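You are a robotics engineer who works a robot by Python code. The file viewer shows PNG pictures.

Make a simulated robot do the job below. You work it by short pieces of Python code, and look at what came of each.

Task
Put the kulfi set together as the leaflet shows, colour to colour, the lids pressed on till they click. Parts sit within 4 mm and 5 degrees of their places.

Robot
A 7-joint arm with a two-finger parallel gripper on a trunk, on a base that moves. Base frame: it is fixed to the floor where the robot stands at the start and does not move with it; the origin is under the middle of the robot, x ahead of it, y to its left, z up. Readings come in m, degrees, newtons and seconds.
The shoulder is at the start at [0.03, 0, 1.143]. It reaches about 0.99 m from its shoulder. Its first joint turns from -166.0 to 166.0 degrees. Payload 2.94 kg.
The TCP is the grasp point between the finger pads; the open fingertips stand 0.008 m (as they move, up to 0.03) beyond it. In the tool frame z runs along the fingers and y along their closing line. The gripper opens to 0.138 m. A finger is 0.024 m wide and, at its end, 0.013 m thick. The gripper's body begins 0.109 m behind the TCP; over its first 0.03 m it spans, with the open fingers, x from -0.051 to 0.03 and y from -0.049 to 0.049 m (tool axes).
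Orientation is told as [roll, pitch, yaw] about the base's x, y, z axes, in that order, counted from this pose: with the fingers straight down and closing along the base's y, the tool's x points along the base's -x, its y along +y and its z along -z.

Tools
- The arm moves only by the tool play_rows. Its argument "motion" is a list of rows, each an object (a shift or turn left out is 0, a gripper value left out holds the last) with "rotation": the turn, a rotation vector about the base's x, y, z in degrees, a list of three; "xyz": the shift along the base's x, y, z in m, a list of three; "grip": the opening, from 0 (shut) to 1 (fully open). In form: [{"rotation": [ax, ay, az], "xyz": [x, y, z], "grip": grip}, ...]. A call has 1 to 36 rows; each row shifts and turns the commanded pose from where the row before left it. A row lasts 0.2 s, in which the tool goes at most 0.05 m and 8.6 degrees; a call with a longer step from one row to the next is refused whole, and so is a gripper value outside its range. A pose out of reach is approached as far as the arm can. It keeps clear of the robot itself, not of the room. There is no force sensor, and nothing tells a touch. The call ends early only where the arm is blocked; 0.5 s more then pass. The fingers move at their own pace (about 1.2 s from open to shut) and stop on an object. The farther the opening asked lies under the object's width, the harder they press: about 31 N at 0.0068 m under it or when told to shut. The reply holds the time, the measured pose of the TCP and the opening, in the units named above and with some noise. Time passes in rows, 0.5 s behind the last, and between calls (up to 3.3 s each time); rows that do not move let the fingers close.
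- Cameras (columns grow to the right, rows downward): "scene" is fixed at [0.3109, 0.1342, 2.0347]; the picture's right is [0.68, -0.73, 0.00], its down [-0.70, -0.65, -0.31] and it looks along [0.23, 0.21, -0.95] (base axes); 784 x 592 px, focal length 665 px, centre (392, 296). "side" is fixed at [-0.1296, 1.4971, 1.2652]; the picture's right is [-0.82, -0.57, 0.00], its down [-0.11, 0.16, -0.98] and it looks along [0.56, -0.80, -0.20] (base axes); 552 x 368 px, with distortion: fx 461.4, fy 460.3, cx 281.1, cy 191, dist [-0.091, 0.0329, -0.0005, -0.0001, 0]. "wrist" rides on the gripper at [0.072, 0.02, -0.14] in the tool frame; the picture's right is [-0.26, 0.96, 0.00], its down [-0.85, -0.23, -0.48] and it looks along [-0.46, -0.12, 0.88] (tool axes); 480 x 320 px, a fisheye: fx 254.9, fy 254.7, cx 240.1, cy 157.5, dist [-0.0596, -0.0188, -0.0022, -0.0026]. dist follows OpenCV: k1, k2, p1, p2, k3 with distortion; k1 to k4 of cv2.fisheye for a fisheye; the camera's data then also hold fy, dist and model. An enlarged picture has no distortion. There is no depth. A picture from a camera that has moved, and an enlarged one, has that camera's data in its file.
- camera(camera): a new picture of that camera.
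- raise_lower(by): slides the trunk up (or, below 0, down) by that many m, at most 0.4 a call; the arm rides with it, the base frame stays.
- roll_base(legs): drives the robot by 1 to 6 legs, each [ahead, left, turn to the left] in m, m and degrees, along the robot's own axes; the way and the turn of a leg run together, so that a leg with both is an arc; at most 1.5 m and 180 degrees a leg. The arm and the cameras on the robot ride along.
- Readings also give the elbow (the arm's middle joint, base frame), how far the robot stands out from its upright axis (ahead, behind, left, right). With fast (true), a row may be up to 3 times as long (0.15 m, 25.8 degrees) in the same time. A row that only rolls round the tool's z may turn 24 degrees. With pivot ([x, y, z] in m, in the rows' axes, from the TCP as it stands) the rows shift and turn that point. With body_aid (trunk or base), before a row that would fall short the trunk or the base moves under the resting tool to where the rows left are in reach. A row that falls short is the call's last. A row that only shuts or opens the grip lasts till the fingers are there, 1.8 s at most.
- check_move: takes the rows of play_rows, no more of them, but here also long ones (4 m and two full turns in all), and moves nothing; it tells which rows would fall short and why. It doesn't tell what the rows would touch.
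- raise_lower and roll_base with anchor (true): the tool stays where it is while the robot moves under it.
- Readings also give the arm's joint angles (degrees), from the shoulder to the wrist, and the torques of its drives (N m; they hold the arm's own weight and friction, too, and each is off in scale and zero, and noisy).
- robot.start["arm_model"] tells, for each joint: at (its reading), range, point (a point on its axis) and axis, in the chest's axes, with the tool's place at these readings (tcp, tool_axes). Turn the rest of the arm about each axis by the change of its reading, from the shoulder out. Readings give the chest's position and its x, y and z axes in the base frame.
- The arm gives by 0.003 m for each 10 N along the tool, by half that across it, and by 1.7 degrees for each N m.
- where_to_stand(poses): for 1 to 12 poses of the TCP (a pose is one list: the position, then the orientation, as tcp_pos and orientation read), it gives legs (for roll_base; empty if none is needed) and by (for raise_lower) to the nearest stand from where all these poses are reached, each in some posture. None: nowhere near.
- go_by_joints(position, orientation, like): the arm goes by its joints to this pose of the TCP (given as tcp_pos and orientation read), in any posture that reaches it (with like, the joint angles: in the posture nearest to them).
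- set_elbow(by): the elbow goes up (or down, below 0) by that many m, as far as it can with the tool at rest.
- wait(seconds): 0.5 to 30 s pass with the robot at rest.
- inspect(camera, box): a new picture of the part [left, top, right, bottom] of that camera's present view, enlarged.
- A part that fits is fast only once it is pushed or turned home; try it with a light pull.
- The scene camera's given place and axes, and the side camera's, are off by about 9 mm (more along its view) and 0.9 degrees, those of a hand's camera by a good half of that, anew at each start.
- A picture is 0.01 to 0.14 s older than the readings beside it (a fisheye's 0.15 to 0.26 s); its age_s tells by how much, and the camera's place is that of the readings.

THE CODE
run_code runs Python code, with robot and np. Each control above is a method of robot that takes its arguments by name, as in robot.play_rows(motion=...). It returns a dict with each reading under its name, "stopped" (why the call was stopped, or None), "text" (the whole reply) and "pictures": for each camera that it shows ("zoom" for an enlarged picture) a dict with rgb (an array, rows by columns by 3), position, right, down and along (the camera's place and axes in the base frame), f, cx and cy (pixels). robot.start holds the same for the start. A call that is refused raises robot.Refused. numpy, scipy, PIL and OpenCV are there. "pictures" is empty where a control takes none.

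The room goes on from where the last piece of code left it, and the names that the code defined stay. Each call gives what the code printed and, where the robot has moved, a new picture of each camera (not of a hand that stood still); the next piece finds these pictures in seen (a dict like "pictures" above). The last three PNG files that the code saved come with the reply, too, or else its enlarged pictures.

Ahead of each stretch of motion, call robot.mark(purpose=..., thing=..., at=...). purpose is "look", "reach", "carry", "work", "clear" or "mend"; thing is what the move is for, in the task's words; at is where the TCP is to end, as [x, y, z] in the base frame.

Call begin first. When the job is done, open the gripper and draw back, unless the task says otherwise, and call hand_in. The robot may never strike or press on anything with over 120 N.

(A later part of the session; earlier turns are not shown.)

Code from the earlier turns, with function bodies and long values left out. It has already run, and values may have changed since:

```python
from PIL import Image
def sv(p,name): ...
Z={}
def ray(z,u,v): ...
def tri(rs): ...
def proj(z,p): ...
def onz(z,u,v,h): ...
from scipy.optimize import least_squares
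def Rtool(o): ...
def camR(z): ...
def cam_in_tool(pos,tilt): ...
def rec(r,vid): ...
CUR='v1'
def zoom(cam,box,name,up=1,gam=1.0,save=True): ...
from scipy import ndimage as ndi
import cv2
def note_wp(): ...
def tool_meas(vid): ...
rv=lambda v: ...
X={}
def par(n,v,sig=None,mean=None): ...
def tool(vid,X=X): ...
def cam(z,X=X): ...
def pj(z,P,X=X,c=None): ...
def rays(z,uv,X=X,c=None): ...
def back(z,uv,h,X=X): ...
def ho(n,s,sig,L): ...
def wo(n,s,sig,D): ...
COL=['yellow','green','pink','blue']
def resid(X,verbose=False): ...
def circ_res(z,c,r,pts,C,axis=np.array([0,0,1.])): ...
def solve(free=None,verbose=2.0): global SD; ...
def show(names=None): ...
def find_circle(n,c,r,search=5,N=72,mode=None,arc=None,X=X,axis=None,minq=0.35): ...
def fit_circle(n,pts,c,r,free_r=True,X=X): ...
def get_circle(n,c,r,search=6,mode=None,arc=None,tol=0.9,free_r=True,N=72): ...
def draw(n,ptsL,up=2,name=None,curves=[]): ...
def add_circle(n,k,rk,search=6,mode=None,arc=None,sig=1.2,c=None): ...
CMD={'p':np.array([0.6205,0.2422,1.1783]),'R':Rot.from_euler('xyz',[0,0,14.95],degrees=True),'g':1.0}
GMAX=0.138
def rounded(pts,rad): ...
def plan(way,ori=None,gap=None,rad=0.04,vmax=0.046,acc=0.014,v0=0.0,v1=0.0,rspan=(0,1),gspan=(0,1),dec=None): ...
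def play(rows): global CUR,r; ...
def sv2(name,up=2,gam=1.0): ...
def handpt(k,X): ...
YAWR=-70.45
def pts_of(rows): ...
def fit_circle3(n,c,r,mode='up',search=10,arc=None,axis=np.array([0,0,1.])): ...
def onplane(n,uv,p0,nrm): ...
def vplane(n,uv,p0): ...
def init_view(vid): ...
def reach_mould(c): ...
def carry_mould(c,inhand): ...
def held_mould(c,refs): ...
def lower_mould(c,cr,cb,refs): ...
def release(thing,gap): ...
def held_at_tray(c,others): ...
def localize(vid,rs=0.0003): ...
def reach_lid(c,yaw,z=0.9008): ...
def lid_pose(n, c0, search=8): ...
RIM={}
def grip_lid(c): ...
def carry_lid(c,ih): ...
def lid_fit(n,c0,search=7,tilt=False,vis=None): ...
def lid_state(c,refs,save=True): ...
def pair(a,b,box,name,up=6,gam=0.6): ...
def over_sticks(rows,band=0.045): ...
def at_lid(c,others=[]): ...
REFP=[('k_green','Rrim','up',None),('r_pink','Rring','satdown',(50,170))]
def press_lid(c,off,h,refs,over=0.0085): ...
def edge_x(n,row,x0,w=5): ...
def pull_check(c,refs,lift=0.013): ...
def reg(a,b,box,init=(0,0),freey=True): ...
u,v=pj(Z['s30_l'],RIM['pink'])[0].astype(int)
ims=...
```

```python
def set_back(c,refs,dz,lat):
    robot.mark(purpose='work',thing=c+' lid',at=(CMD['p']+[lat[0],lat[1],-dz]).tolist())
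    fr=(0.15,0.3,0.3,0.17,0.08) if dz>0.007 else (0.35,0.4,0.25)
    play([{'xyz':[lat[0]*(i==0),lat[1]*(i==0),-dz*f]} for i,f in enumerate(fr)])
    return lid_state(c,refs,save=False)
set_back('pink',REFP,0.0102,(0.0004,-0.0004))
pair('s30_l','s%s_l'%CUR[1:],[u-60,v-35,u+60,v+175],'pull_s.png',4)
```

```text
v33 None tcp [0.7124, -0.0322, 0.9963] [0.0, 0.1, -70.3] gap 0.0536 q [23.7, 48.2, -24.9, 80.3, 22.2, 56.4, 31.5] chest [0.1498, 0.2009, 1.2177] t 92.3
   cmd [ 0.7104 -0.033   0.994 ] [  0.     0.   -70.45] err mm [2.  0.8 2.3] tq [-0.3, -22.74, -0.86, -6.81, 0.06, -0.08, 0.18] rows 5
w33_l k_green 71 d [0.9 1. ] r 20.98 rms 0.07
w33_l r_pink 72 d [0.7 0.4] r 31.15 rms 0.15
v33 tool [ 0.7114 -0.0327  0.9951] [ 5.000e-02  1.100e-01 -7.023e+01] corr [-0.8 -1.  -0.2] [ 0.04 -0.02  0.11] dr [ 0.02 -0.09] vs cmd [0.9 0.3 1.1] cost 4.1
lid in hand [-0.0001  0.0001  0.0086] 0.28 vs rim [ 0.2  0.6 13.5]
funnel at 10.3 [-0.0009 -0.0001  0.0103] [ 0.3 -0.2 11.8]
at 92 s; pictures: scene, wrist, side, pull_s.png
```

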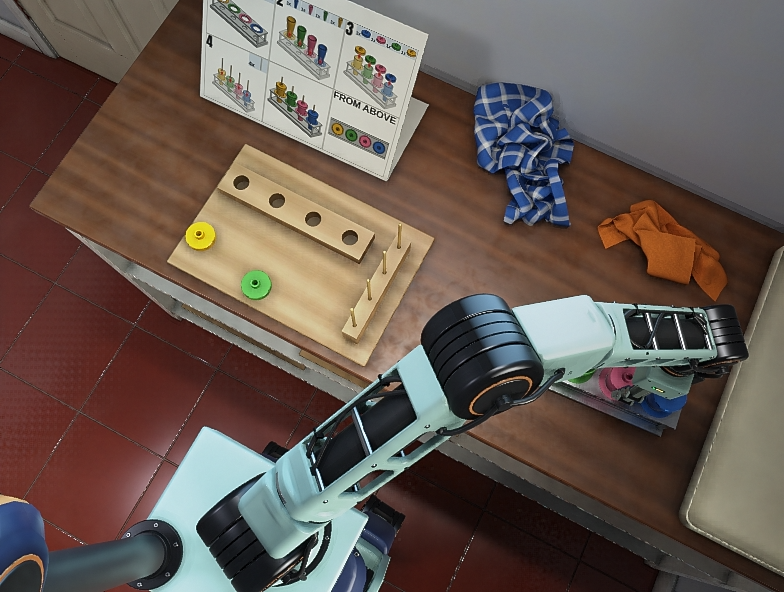

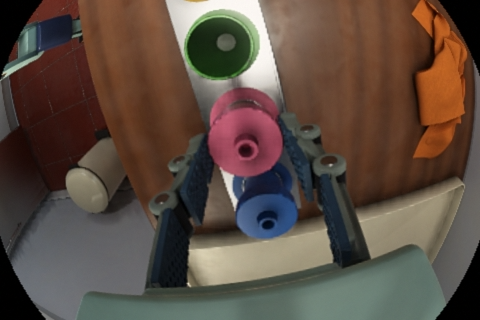

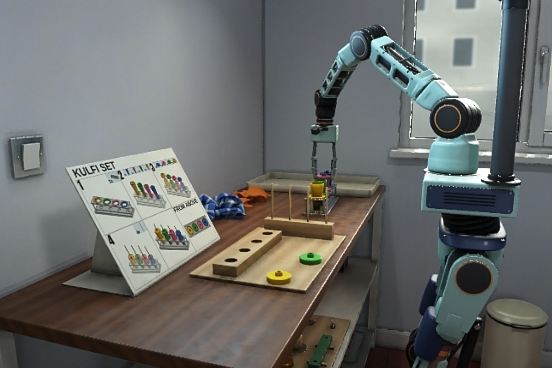

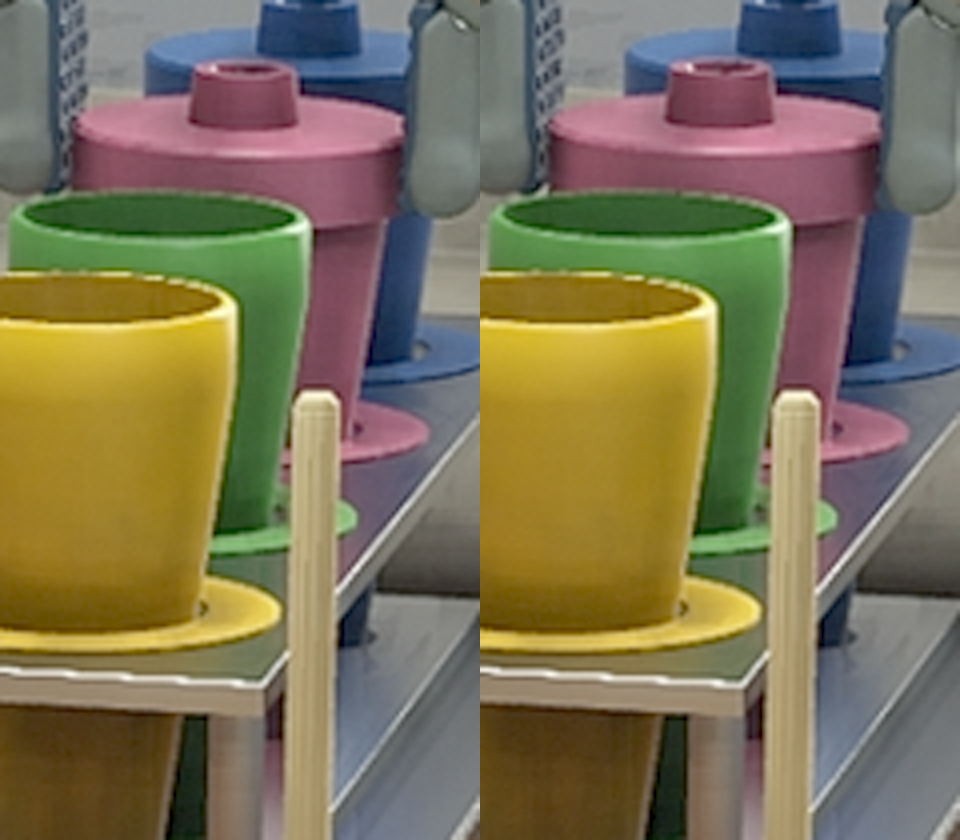

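```python
release('pink lid',0.070)
rows=reach_lid('green',YAWR,0.9005); print(over_sticks(rows)); assert over_sticks(rows)>1.058
play(rows)
ih=at_lid('green')
```

```text
v34 None tcp [0.7108, -0.0335, 0.9937] [0.0, 0.1, -70.3] gap 0.07 q [23.8, 48.2, -24.8, 80.4, 22.2, 56.3, 31.5] chest [0.15, 0.2008, 1.2176] t 93.1
   cmd [ 0.7104 -0.033   0.994 ] [  0.     0.   -70.45] err mm [ 0.4 -0.5 -0.3] tq [-0.66, -25.4, -1.27, -7.11, 0.0, 0.11, 0.2] rows 1
every row is in reach
1.070499449795376
v35 None tcp [0.4212, 0.554, 0.9022] [0.0, 0.1, -70.3] gap 0.07 q [-47.5, 38.6, -8.7, 118.1, 13.4, 24.2, 113.6] chest [0.1513, 0.1999, 1.2178] t 98.0
   cmd [0.42   0.5537 0.9005] [  0.     0.   -70.45] err mm [1.2 0.3 1.7] tq [-0.33, -20.33, 0.73, -4.25, 0.02, -0.01, 0.14] rows 23
w35_l l_green 58 d [ 0.3 -0.1] r 5.5 rms 0.06
v35 tool [0.4215 0.5547 0.9017] [-3.000e-02  5.000e-02 -7.032e+01] corr [-0.3  0.1 -0.1] [ 0.  0. -0.] dr [0.] vs cmd [1.4 0.9 1.2] cost 0.1
lid in hand [-0.0004 -0.0017  0.0117]
at 98 s; pictures: scene, wrist, side, w35_l.png
```

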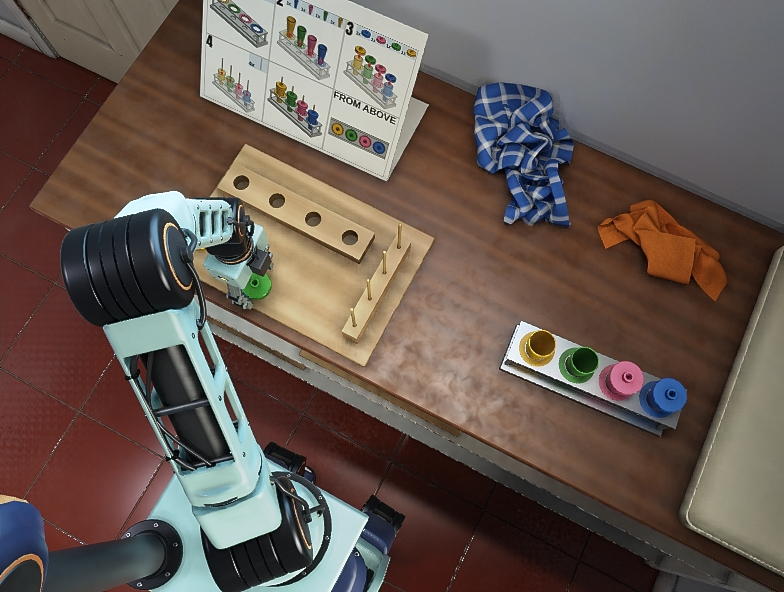

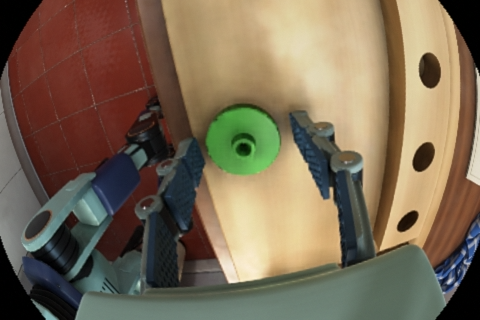

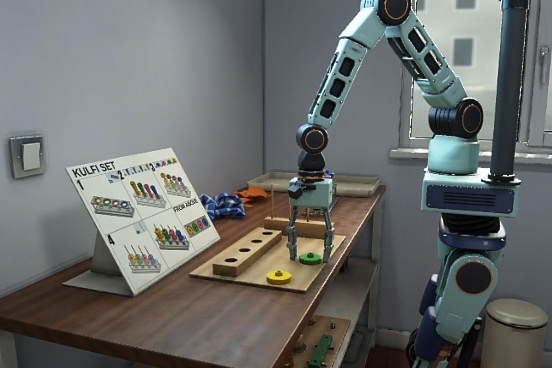

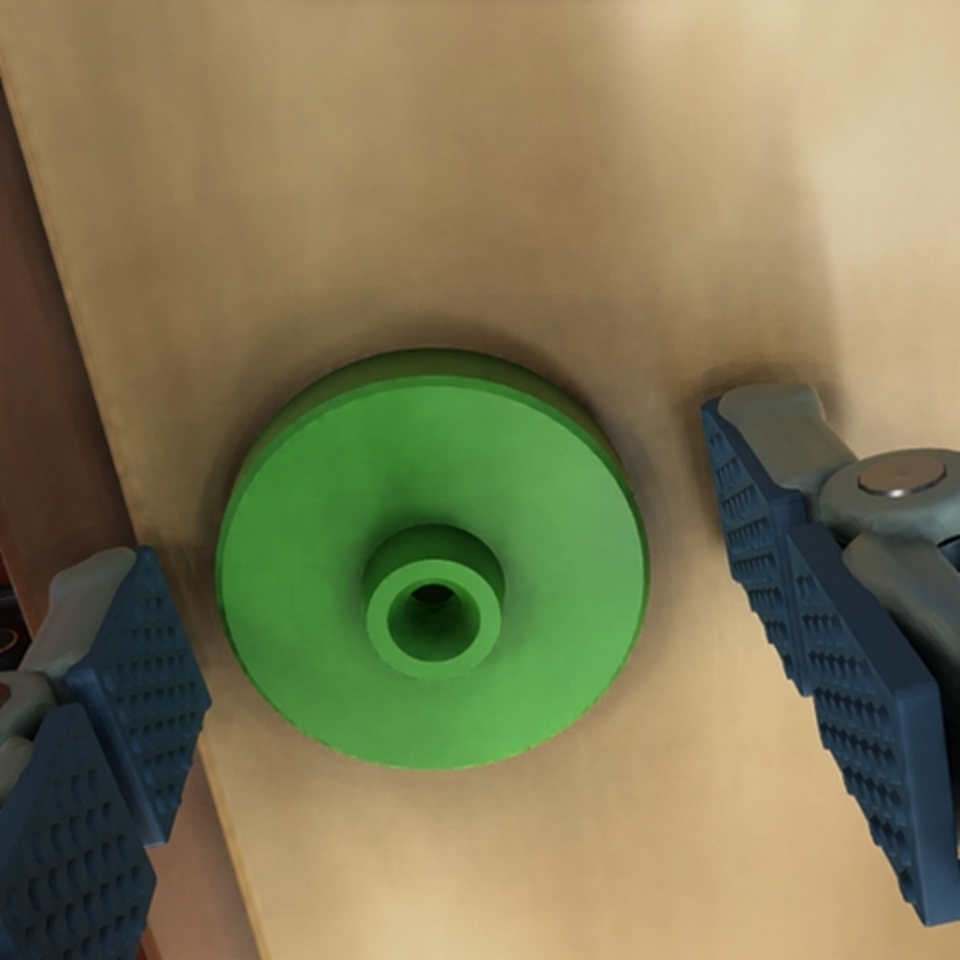

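```python
def grip_lid2(c,ih):
    R=Rtool(CMD['R'].as_euler('xyz',degrees=True)); d=R@(ih-np.array([0,0,0.0106]))*np.array([0.7,0.7,1])
    robot.mark(purpose='reach',thing=c+' lid',at=(CMD['p']+d).tolist())
    r=play([{'xyz':d.tolist(),'grip':0.062/GMAX},{'grip':0.045/GMAX}]); assert 0.050<r['finger_gap']<0.056
grip_lid2('green',ih)
carry_lid('green',np.array([-0.0005,0]))
REFG=[('k_yellow','Rrim','up',None),('r_green','Rring','satdown',(50,170))]
p,R=lid_state('green',REFG)
```

```text
v36 None tcp [0.4207, 0.5531, 0.8992] [0.0, 0.1, -70.3] gap 0.0539 q [-47.4, 38.7, -8.5, 118.3, 13.5, 23.9, 113.5] chest [0.1512, 0.1998, 1.2178] t 98.7
   cmd [0.419  0.5531 0.8994] [  0.     0.   -70.45] err mm [ 1.7  0.  -0.2] tq [-1.05, -19.91, 0.36, -4.29, -0.05, -0.04, 0.25] rows 2
every row is in reach
over sticks [[0.504 0.389 1.077]
 [0.525 0.348 1.076]]
v37 None tcp [0.688, 0.0338, 1.0245] [0.0, 0.1, -70.3] gap 0.0539 q [15.1, 39.5, -26.7, 91.4, 20.8, 54.1, 36.3] chest [0.1512, 0.1998, 1.2178] t 103.3
   cmd [0.6879 0.0343 1.024 ] [  0.     0.   -70.45] err mm [ 0.1 -0.5  0.5] tq [-0.4, -21.74, -0.88, -6.85, 0.08, 0.04, 0.15] rows 21
w37_l k_yellow 72 d [-0.5  0.3] r 20.89 rms 0.03
w37_l r_green 72 d [-0.5  0.1] r 31.08 rms 0.09
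v37 tool [0.689  0.0343 1.0251] [ 5.000e-02  7.000e-02 -7.031e+01] corr [ 0.5 -0.3  0. ] [ 0.   -0.02 -0.  ] dr [-0.05 -0.  ] vs cmd [1.1 0.  1.1] cost 0.6
lid in hand [-0.0005  0.      0.0089] 0.24 vs rim [ 1.1  0.  43.2]
funnel at 10.3 [-0.0012 -0.0001  0.0103] [ 1.2 -0.7 41.8]
at 103 s; pictures: scene, wrist, side, w37_l.png, s37_l.png
```

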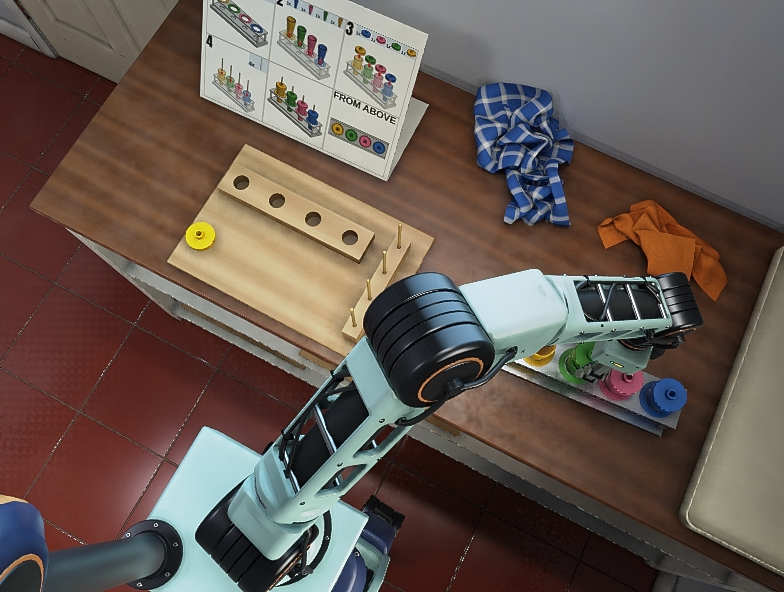

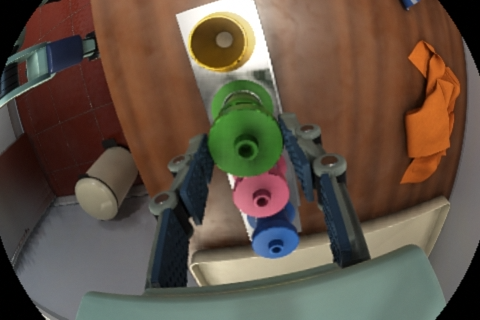

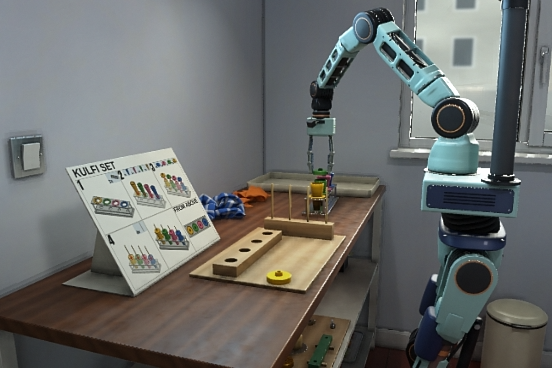

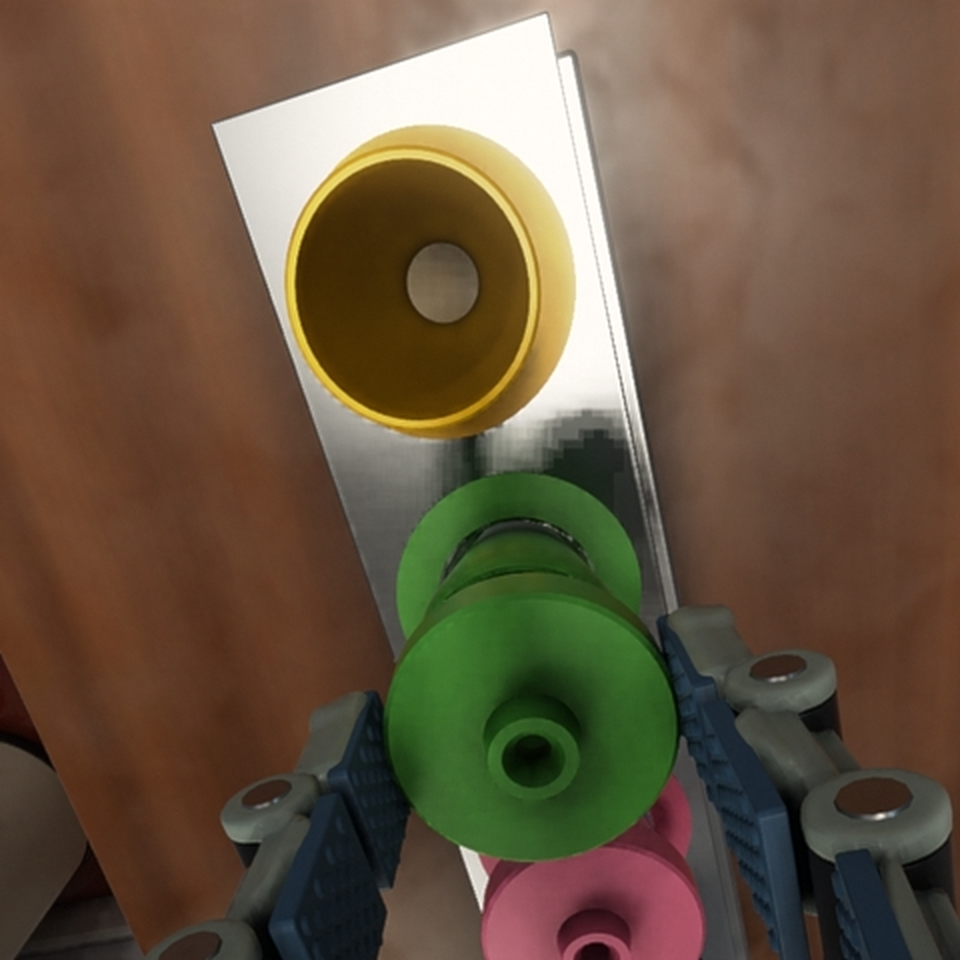

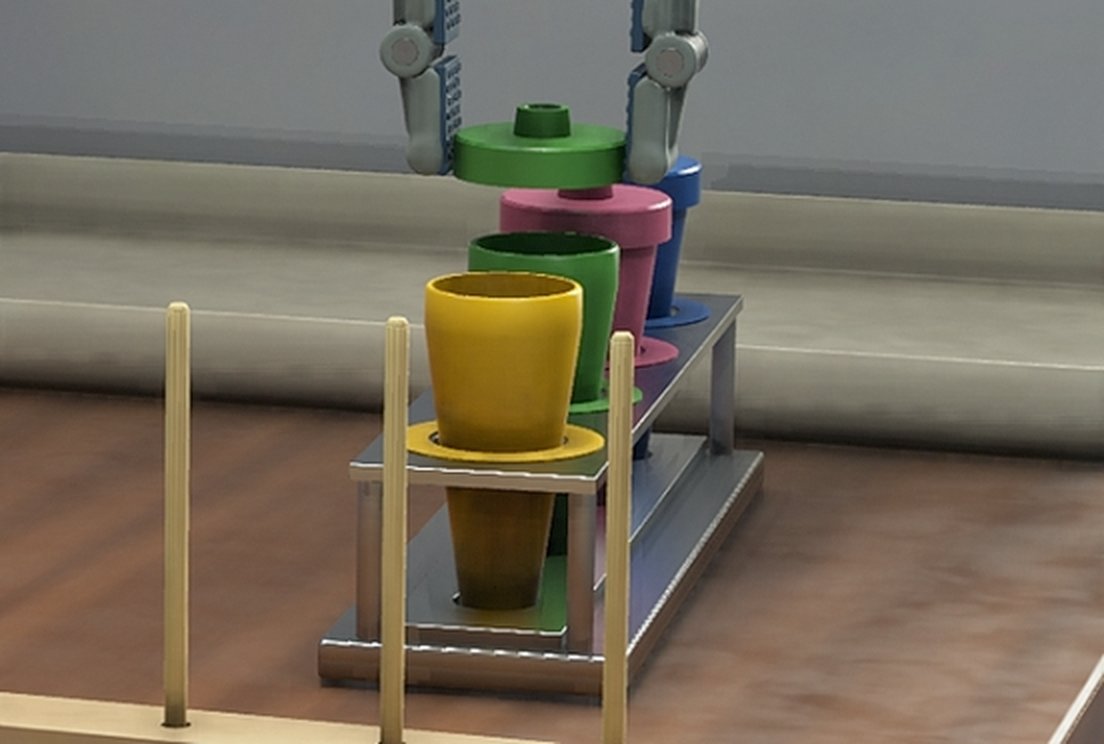

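```python
press_lid('green',(0.9,-0.5),41.8,REFG); VP=CUR[1:]
```

```text
v38 None tcp [0.6897, 0.0341, 0.9942] [0.2, 0.0, -70.3] gap 0.0539 q [14.9, 42.6, -27.0, 92.2, 23.4, 50.9, 34.4] chest [0.1493, 0.2, 1.2179] t 105.4
   cmd [0.687  0.0348 0.9854] [  0.     0.   -70.45] err mm [ 2.7 -0.7  8.8] tq [-0.25, -11.96, 0.84, -2.37, 0.16, -0.51, 0.15] rows 9
w38_l k_yellow 72 d [1.1 0.1] r 20.95 rms 0.04
w38_l r_green 72 d [ 1.1 -0.2] r 31.11 rms 0.12
v38 tool [0.6881 0.0348 0.9942] [ 1.300e-01 -3.000e-02 -7.034e+01] corr [-1.1 -0.   0. ] [0.   0.01 0.03] dr [0.01 0.02] vs cmd [ 1.1 -0.   8.8] cost 1.7
lid in hand [-0.0001  0.0002  0.0081] 0.26 vs rim [ 0.2  0.9 13.1]
funnel at 10.3 [-0.0012 -0.0002  0.0103] [ 0.3 -0.2 10.9]
at 105 s; pictures: scene, wrist, side, w38_l.png, s38_l.png
```

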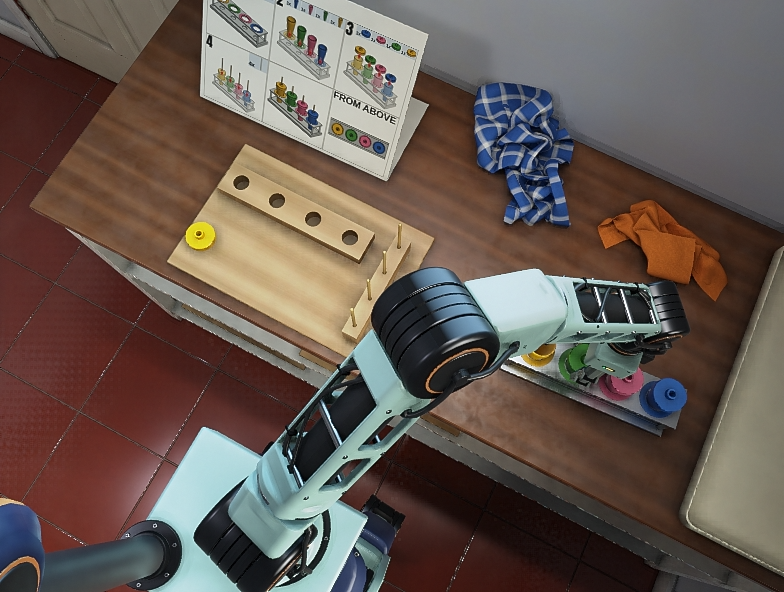

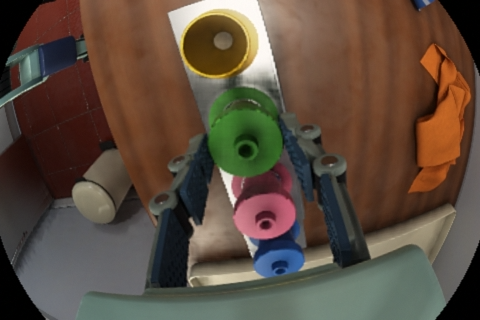

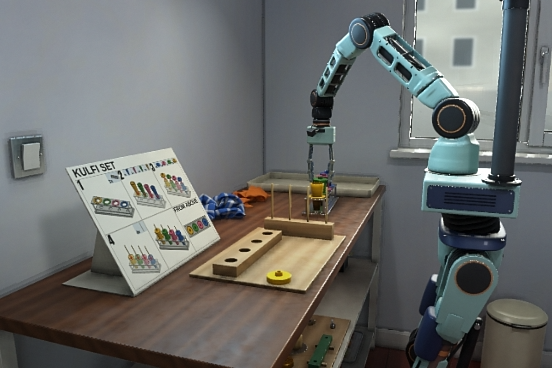

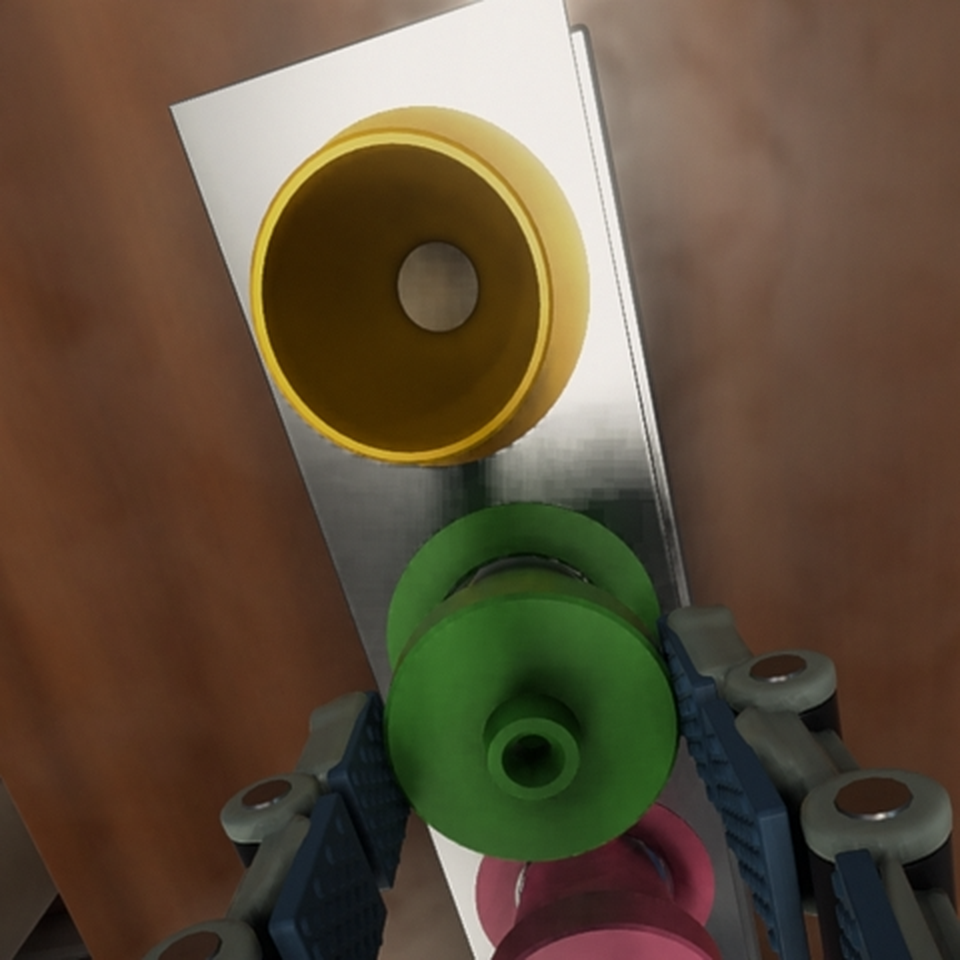

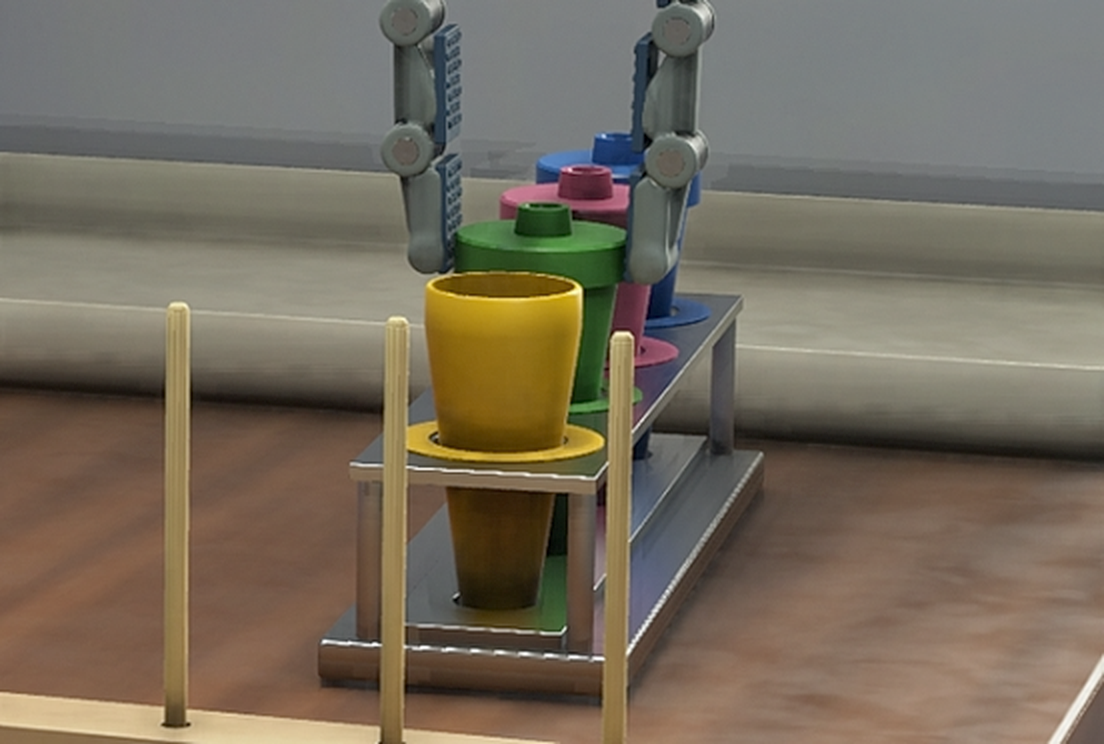

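```python
pull_check('green',REFG,0.017)
```

```text
v39 None tcp [0.6884, 0.0358, 1.0028] [0.0, 0.2, -70.3] gap 0.0539 q [14.5, 41.5, -27.3, 92.5, 22.9, 51.7, 34.8] chest [0.1514, 0.2008, 1.216] t 106.2
   cmd [0.687  0.0348 1.0024] [  0.     0.   -70.45] err mm [1.4 1.  0.4] tq [-0.81, -21.96, -1.53, -7.06, -0.07, 0.19, 0.24] rows 3
w39_l k_yellow 72 d [0.7 1.4] r 21.55 rms 0.06
w39_l r_green 72 d [ 1.4 -0.5] r 31.88 rms 0.12
v39 tool [0.6872 0.0353 1.0005] [ -0.     0.17 -70.31] corr [-0.9 -1.4 -2.1] [0.04 0.03 0.04] dr [ 0.34 -0.22] vs cmd [ 0.2  0.5 -1.9] cost 13.0
lid in hand [-0.0003  0.0001  0.0085] 0.22 vs rim [-0.7  1.2 19. ]
funnel at 10.3 [-0.0013 -0.0002  0.0103] [-0.6  0.2 17.2]
moved [-0.9  0.5  6.3]
right edge 0.018 305.4 304.8
right edge 0.025 305.4 303.1
right edge 0.032 304.6 304.5
right edge 0.039 304.4 304.4
lid shift px [[ 1.2 -9.9]] mould mid shift if fast [[ 1.2 -9.8]]
at 106 s; pictures: scene, wrist, side, pull_s.png
```

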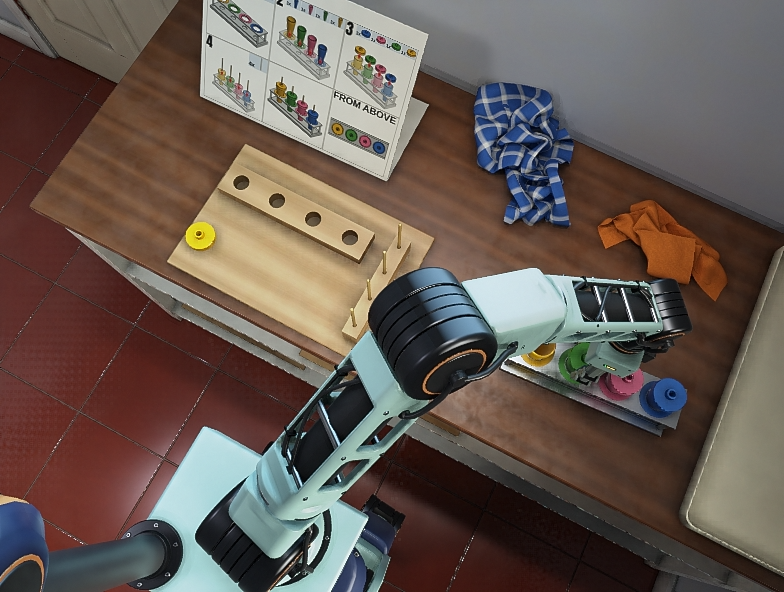

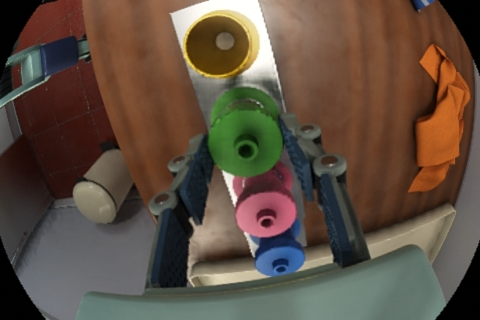

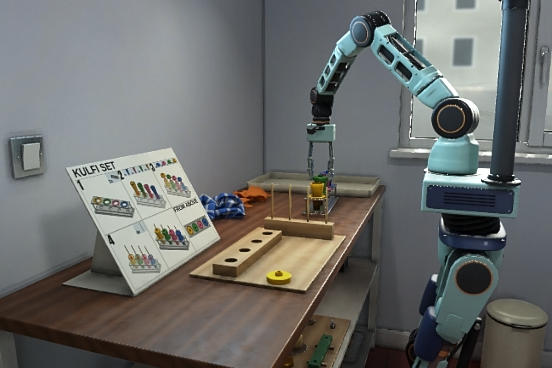

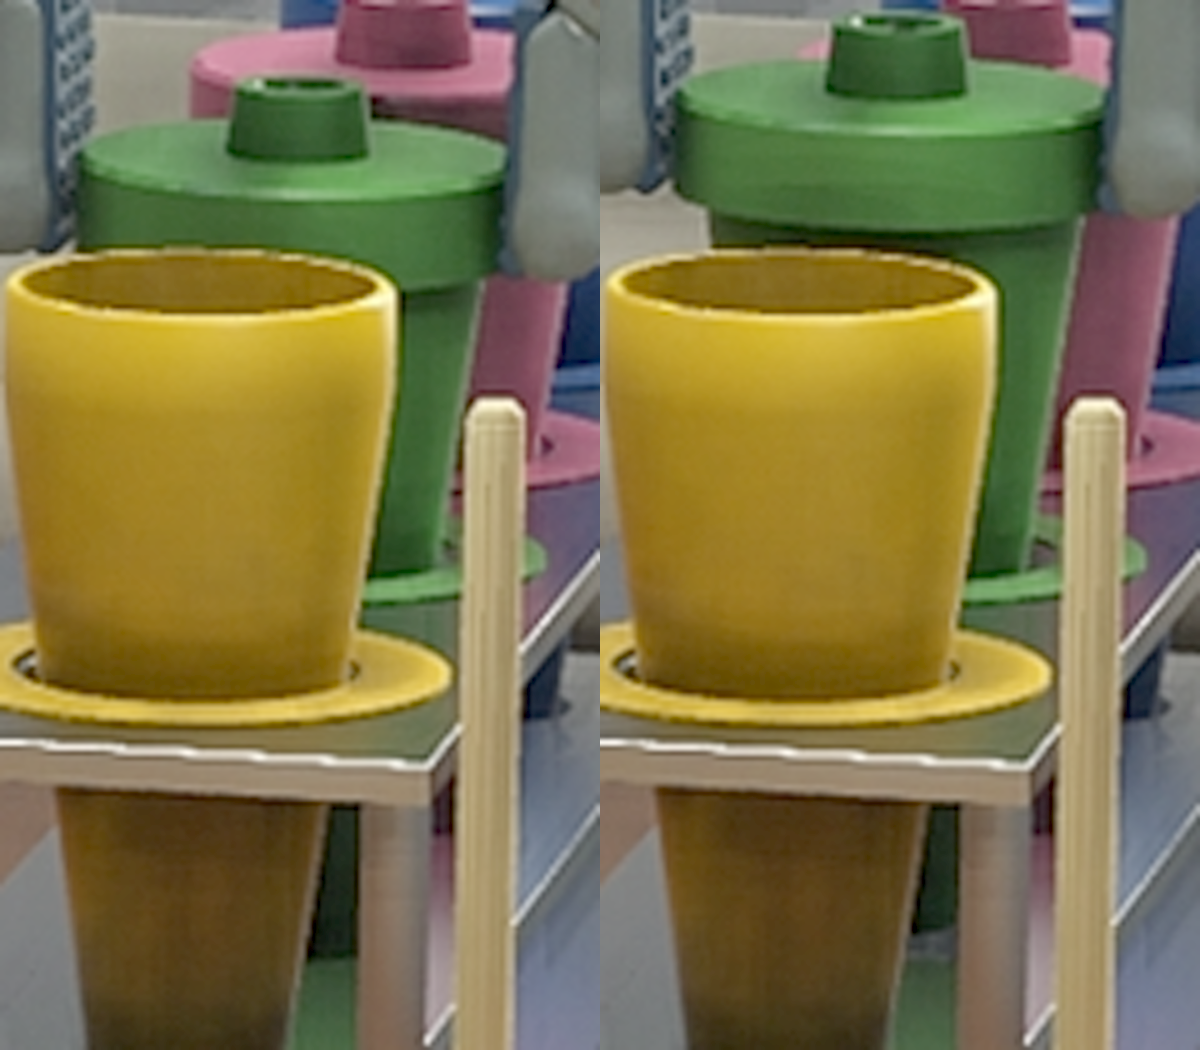

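```python
set_back('green',REFG,0.0088,(-0.0003,0.0))
u,v=pj(Z['s38_l'],RIM['green'])[0].astype(int)
pair('s38_l','s%s_l'%CUR[1:],[u-60,v-35,u+60,v+175],'pull_s.png',4)
```

```text
v40 None tcp [0.6869, 0.0348, 0.9951] [0.0, 0.2, -70.3] gap 0.0539 q [14.8, 42.1, -27.0, 92.8, 23.3, 50.8, 34.4] chest [0.1514, 0.2008, 1.2161] t 107.4
   cmd [0.6867 0.0348 0.9936] [  0.     0.   -70.45] err mm [0.2 0.  1.5] tq [-0.59, -21.18, -1.09, -6.34, 0.05, -0.11, 0.18] rows 5
w40_l k_yellow 72 d [0.1 0.4] r 20.97 rms 0.07
w40_l r_green 72 d [ 0.2 -0. ] r 31.25 rms 0.17
v40 tool [0.6869 0.035  0.9945] [ 2.000e-02  1.400e-01 -7.027e+01] corr [-0.1 -0.4 -0.1] [ 0.01 -0.01  0.03] dr [ 0.01 -0.  ] vs cmd [0.2 0.2 0.9] cost 0.9
lid in hand [-0.0003  0.0001  0.0085] 0.23 vs rim [-1.   0.9 13. ]
funnel at 10.3 [-0.0013 -0.0002  0.0103] [-0.9 -0.1 11.2]
at 107 s; pictures: scene, wrist, side, pull_s.png
```

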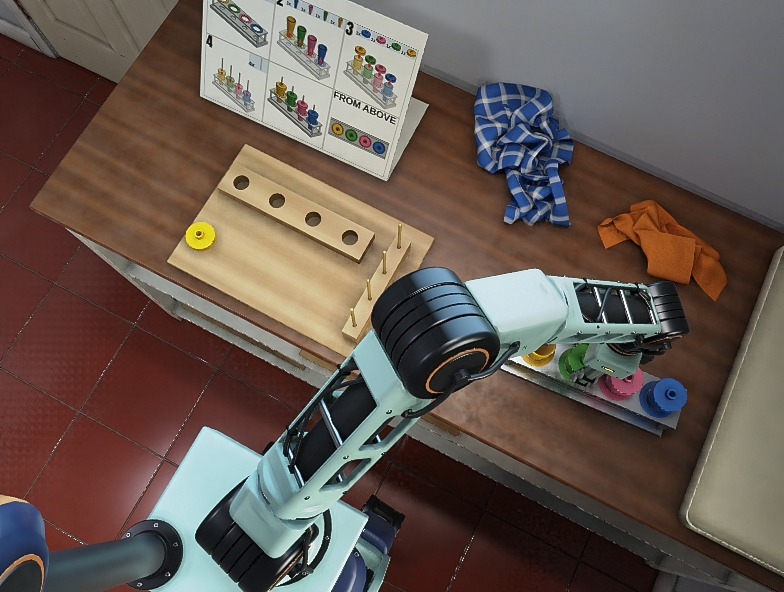

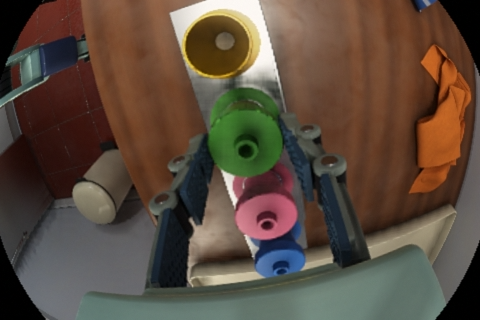

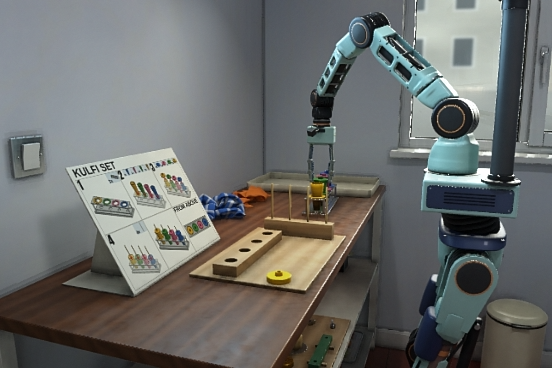

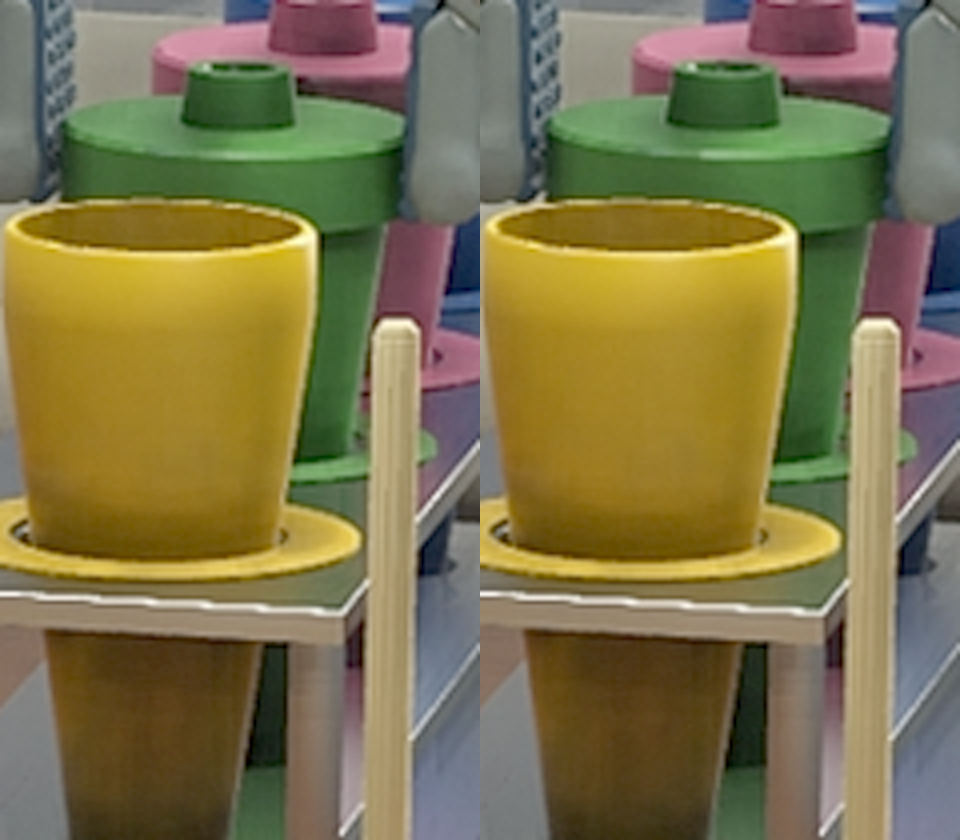

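```python
release('green lid',0.070)
rows=reach_lid('yellow',YAWR,0.9003); print(over_sticks(rows)); assert over_sticks(rows)>1.058
play(rows)
ih=at_lid('yellow')
```

```text
v41 None tcp [0.6874, 0.0339, 0.994] [0.0, 0.2, -70.3] gap 0.0697 q [14.7, 42.3, -27.0, 92.8, 23.3, 50.7, 34.5] chest [0.1515, 0.2007, 1.2161] t 108.2
   cmd [0.6867 0.0348 0.9936] [  0.     0.   -70.45] err mm [ 0.7 -0.9  0.4] tq [-0.48, -23.23, -1.23, -6.58, 0.01, 0.09, 0.17] rows 1
every row is in reach
1.0712469205592872
v42 None tcp [0.4162, 0.6977, 0.9002] [0.0, 0.2, -70.3] gap 0.0697 q [-57.9, 50.5, -12.1, 91.3, 14.7, 39.7, 123.9] chest [0.1516, 0.2008, 1.2161] t 113.3
   cmd [0.4155 0.698  0.9003] [  0.     0.   -70.45] err mm [ 0.7 -0.3 -0.1] tq [-0.29, -25.33, 0.22, -5.88, 0.07, -0.01, 0.15] rows 24
w42_l l_yellow 57 d [0.5 0.5] r 5.43 rms 0.1
v42 tool [0.4155 0.6979 0.9003] [-1.00e-02  1.30e-01 -7.03e+01] corr [-0.5 -0.4  0.2] [-0.  0.  0.] dr [-0.03] vs cmd [ 0.  -0.1  0. ] cost 0.8
lid in hand [0.0001 0.     0.0103]
at 113 s; pictures: scene, wrist, side, w42_l.png
```

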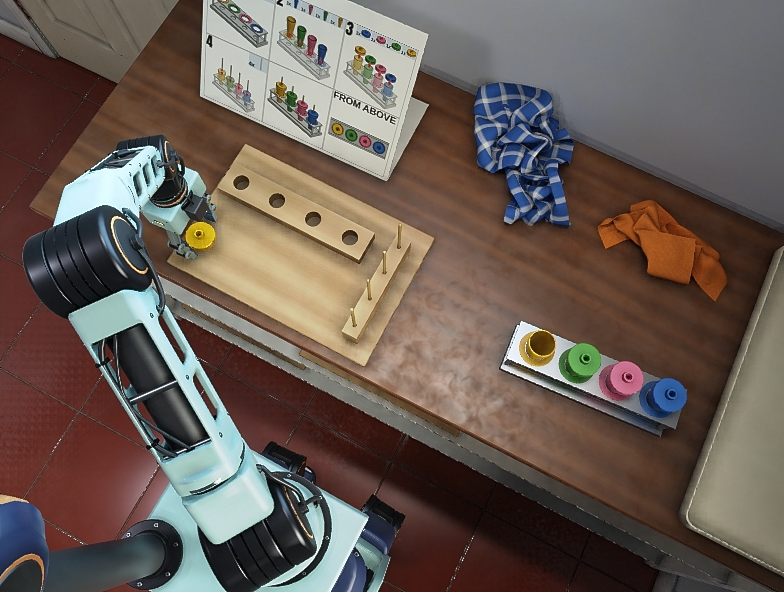

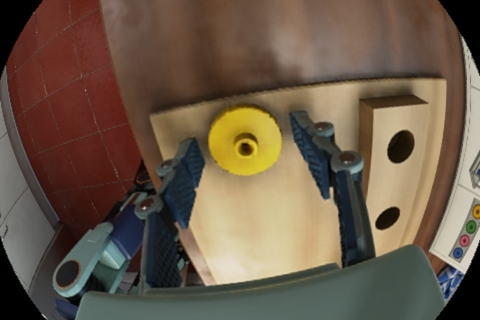

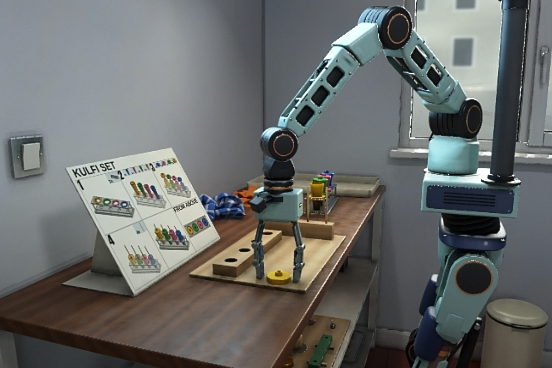

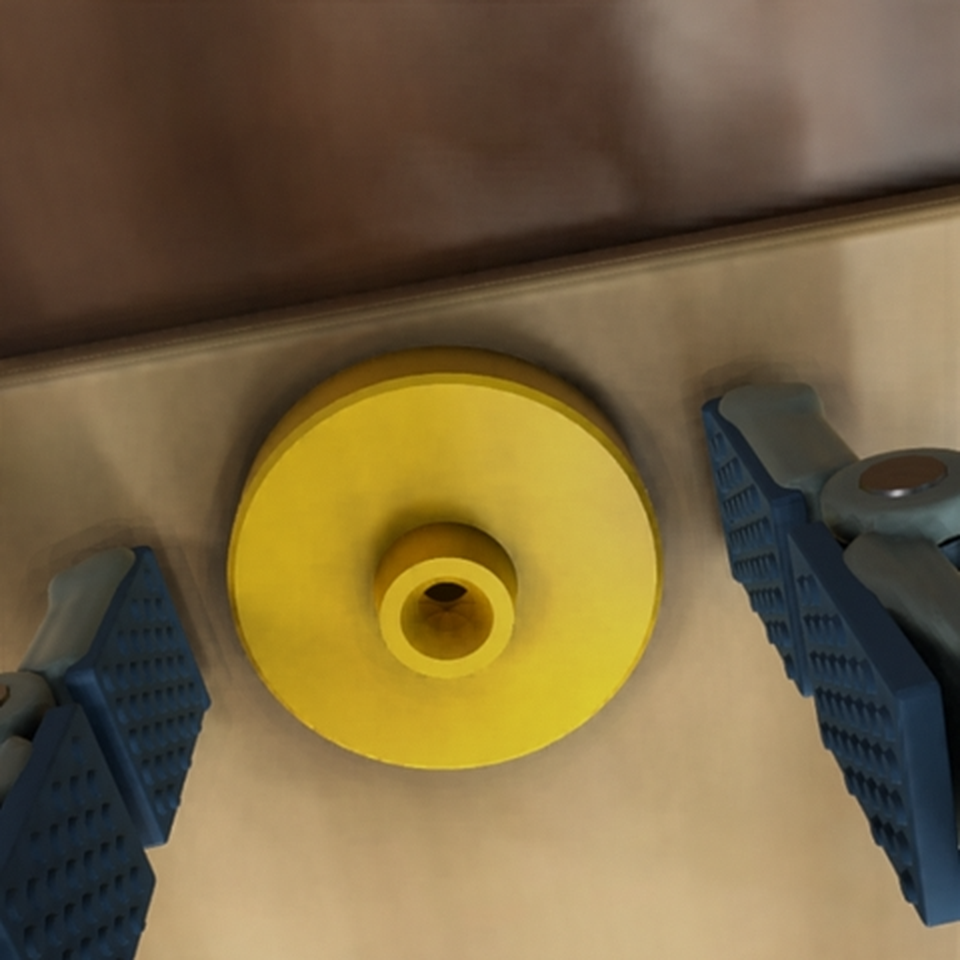

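```python
zoom('scene',[505,315,695,430],'c42_rack')
g=get_circle('c42_rack',RIM['yellow'],0.021,6,'up'); print('yellow rim moved',(g[1]-RIM['yellow'])*1000)
for c in COL:
    g=get_circle('c42_rack',X['r_'+c],0.031,5,'satdown',arc=(110,250),free_r=False); print('    ring',((g[1]-X['r_'+c])*1000).round(2))
grip_lid('yellow')
carry_lid('yellow',np.array([-0.0007,0]))
REFY=[('r_yellow','Rring','satdown',(40,180))]
p,R=lid_state('yellow',REFY)
```

```text
yellow rim moved [-0.04693809  0.00762453  0.        ]
    ring [0.09 0.15 0.  ]
    ring [ 0.11 -0.02  0.  ]
    ring [-0.08 -0.05  0.  ]
    ring [-0.06 -0.05  0.  ]
v43 None tcp [0.4162, 0.6976, 0.9005] [0.0, 0.2, -70.3] gap 0.0545 q [-57.9, 50.5, -12.0, 91.3, 14.7, 39.7, 123.9] chest [0.1515, 0.2007, 1.2161] t 114.1
   cmd [0.4155 0.698  0.9003] [  0.     0.   -70.45] err mm [ 0.7 -0.4  0.2] tq [-0.61, -24.38, -0.08, -6.19, -0.01, 0.06, 0.2] rows 1
every row is in reach
over sticks [[0.527 0.429 1.076]
 [0.544 0.387 1.077]
 [0.562 0.345 1.076]]
v44 None tcp [0.6624, 0.1027, 1.0244] [0.0, 0.2, -70.3] gap 0.0545 q [5.6, 34.0, -28.4, 101.8, 20.6, 49.5, 41.7] chest [0.1498, 0.201, 1.2184] t 119.0
   cmd [0.6622 0.1035 1.024 ] [  0.     0.   -70.45] err mm [ 0.2 -0.8  0.4] tq [-0.85, -20.58, -0.95, -6.6, -0.03, 0.08, 0.21] rows 22
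w44_l r_yellow 72 d [-0.4  0.4] r 31.17 rms 0.06
v44 tool [0.6626 0.1026 1.0244] [ 1.000e-02  8.000e-02 -7.037e+01] corr [ 0.4 -0.6  0. ] [-0.02 -0.02 -0.  ] dr [0.07] vs cmd [ 0.3 -0.9  0.4] cost 1.0
lid in hand [-0.0008 -0.      0.0094] 0.23 vs rim [ 0.3 -0.9 41.9]
funnel at 10.3 [-0.0011 -0.0001  0.0103] [ 0.3 -1.3 41.1]
at 119 s; pictures: scene, wrist, side, c42_rack.png, w44_l.png, s44_l.png
```

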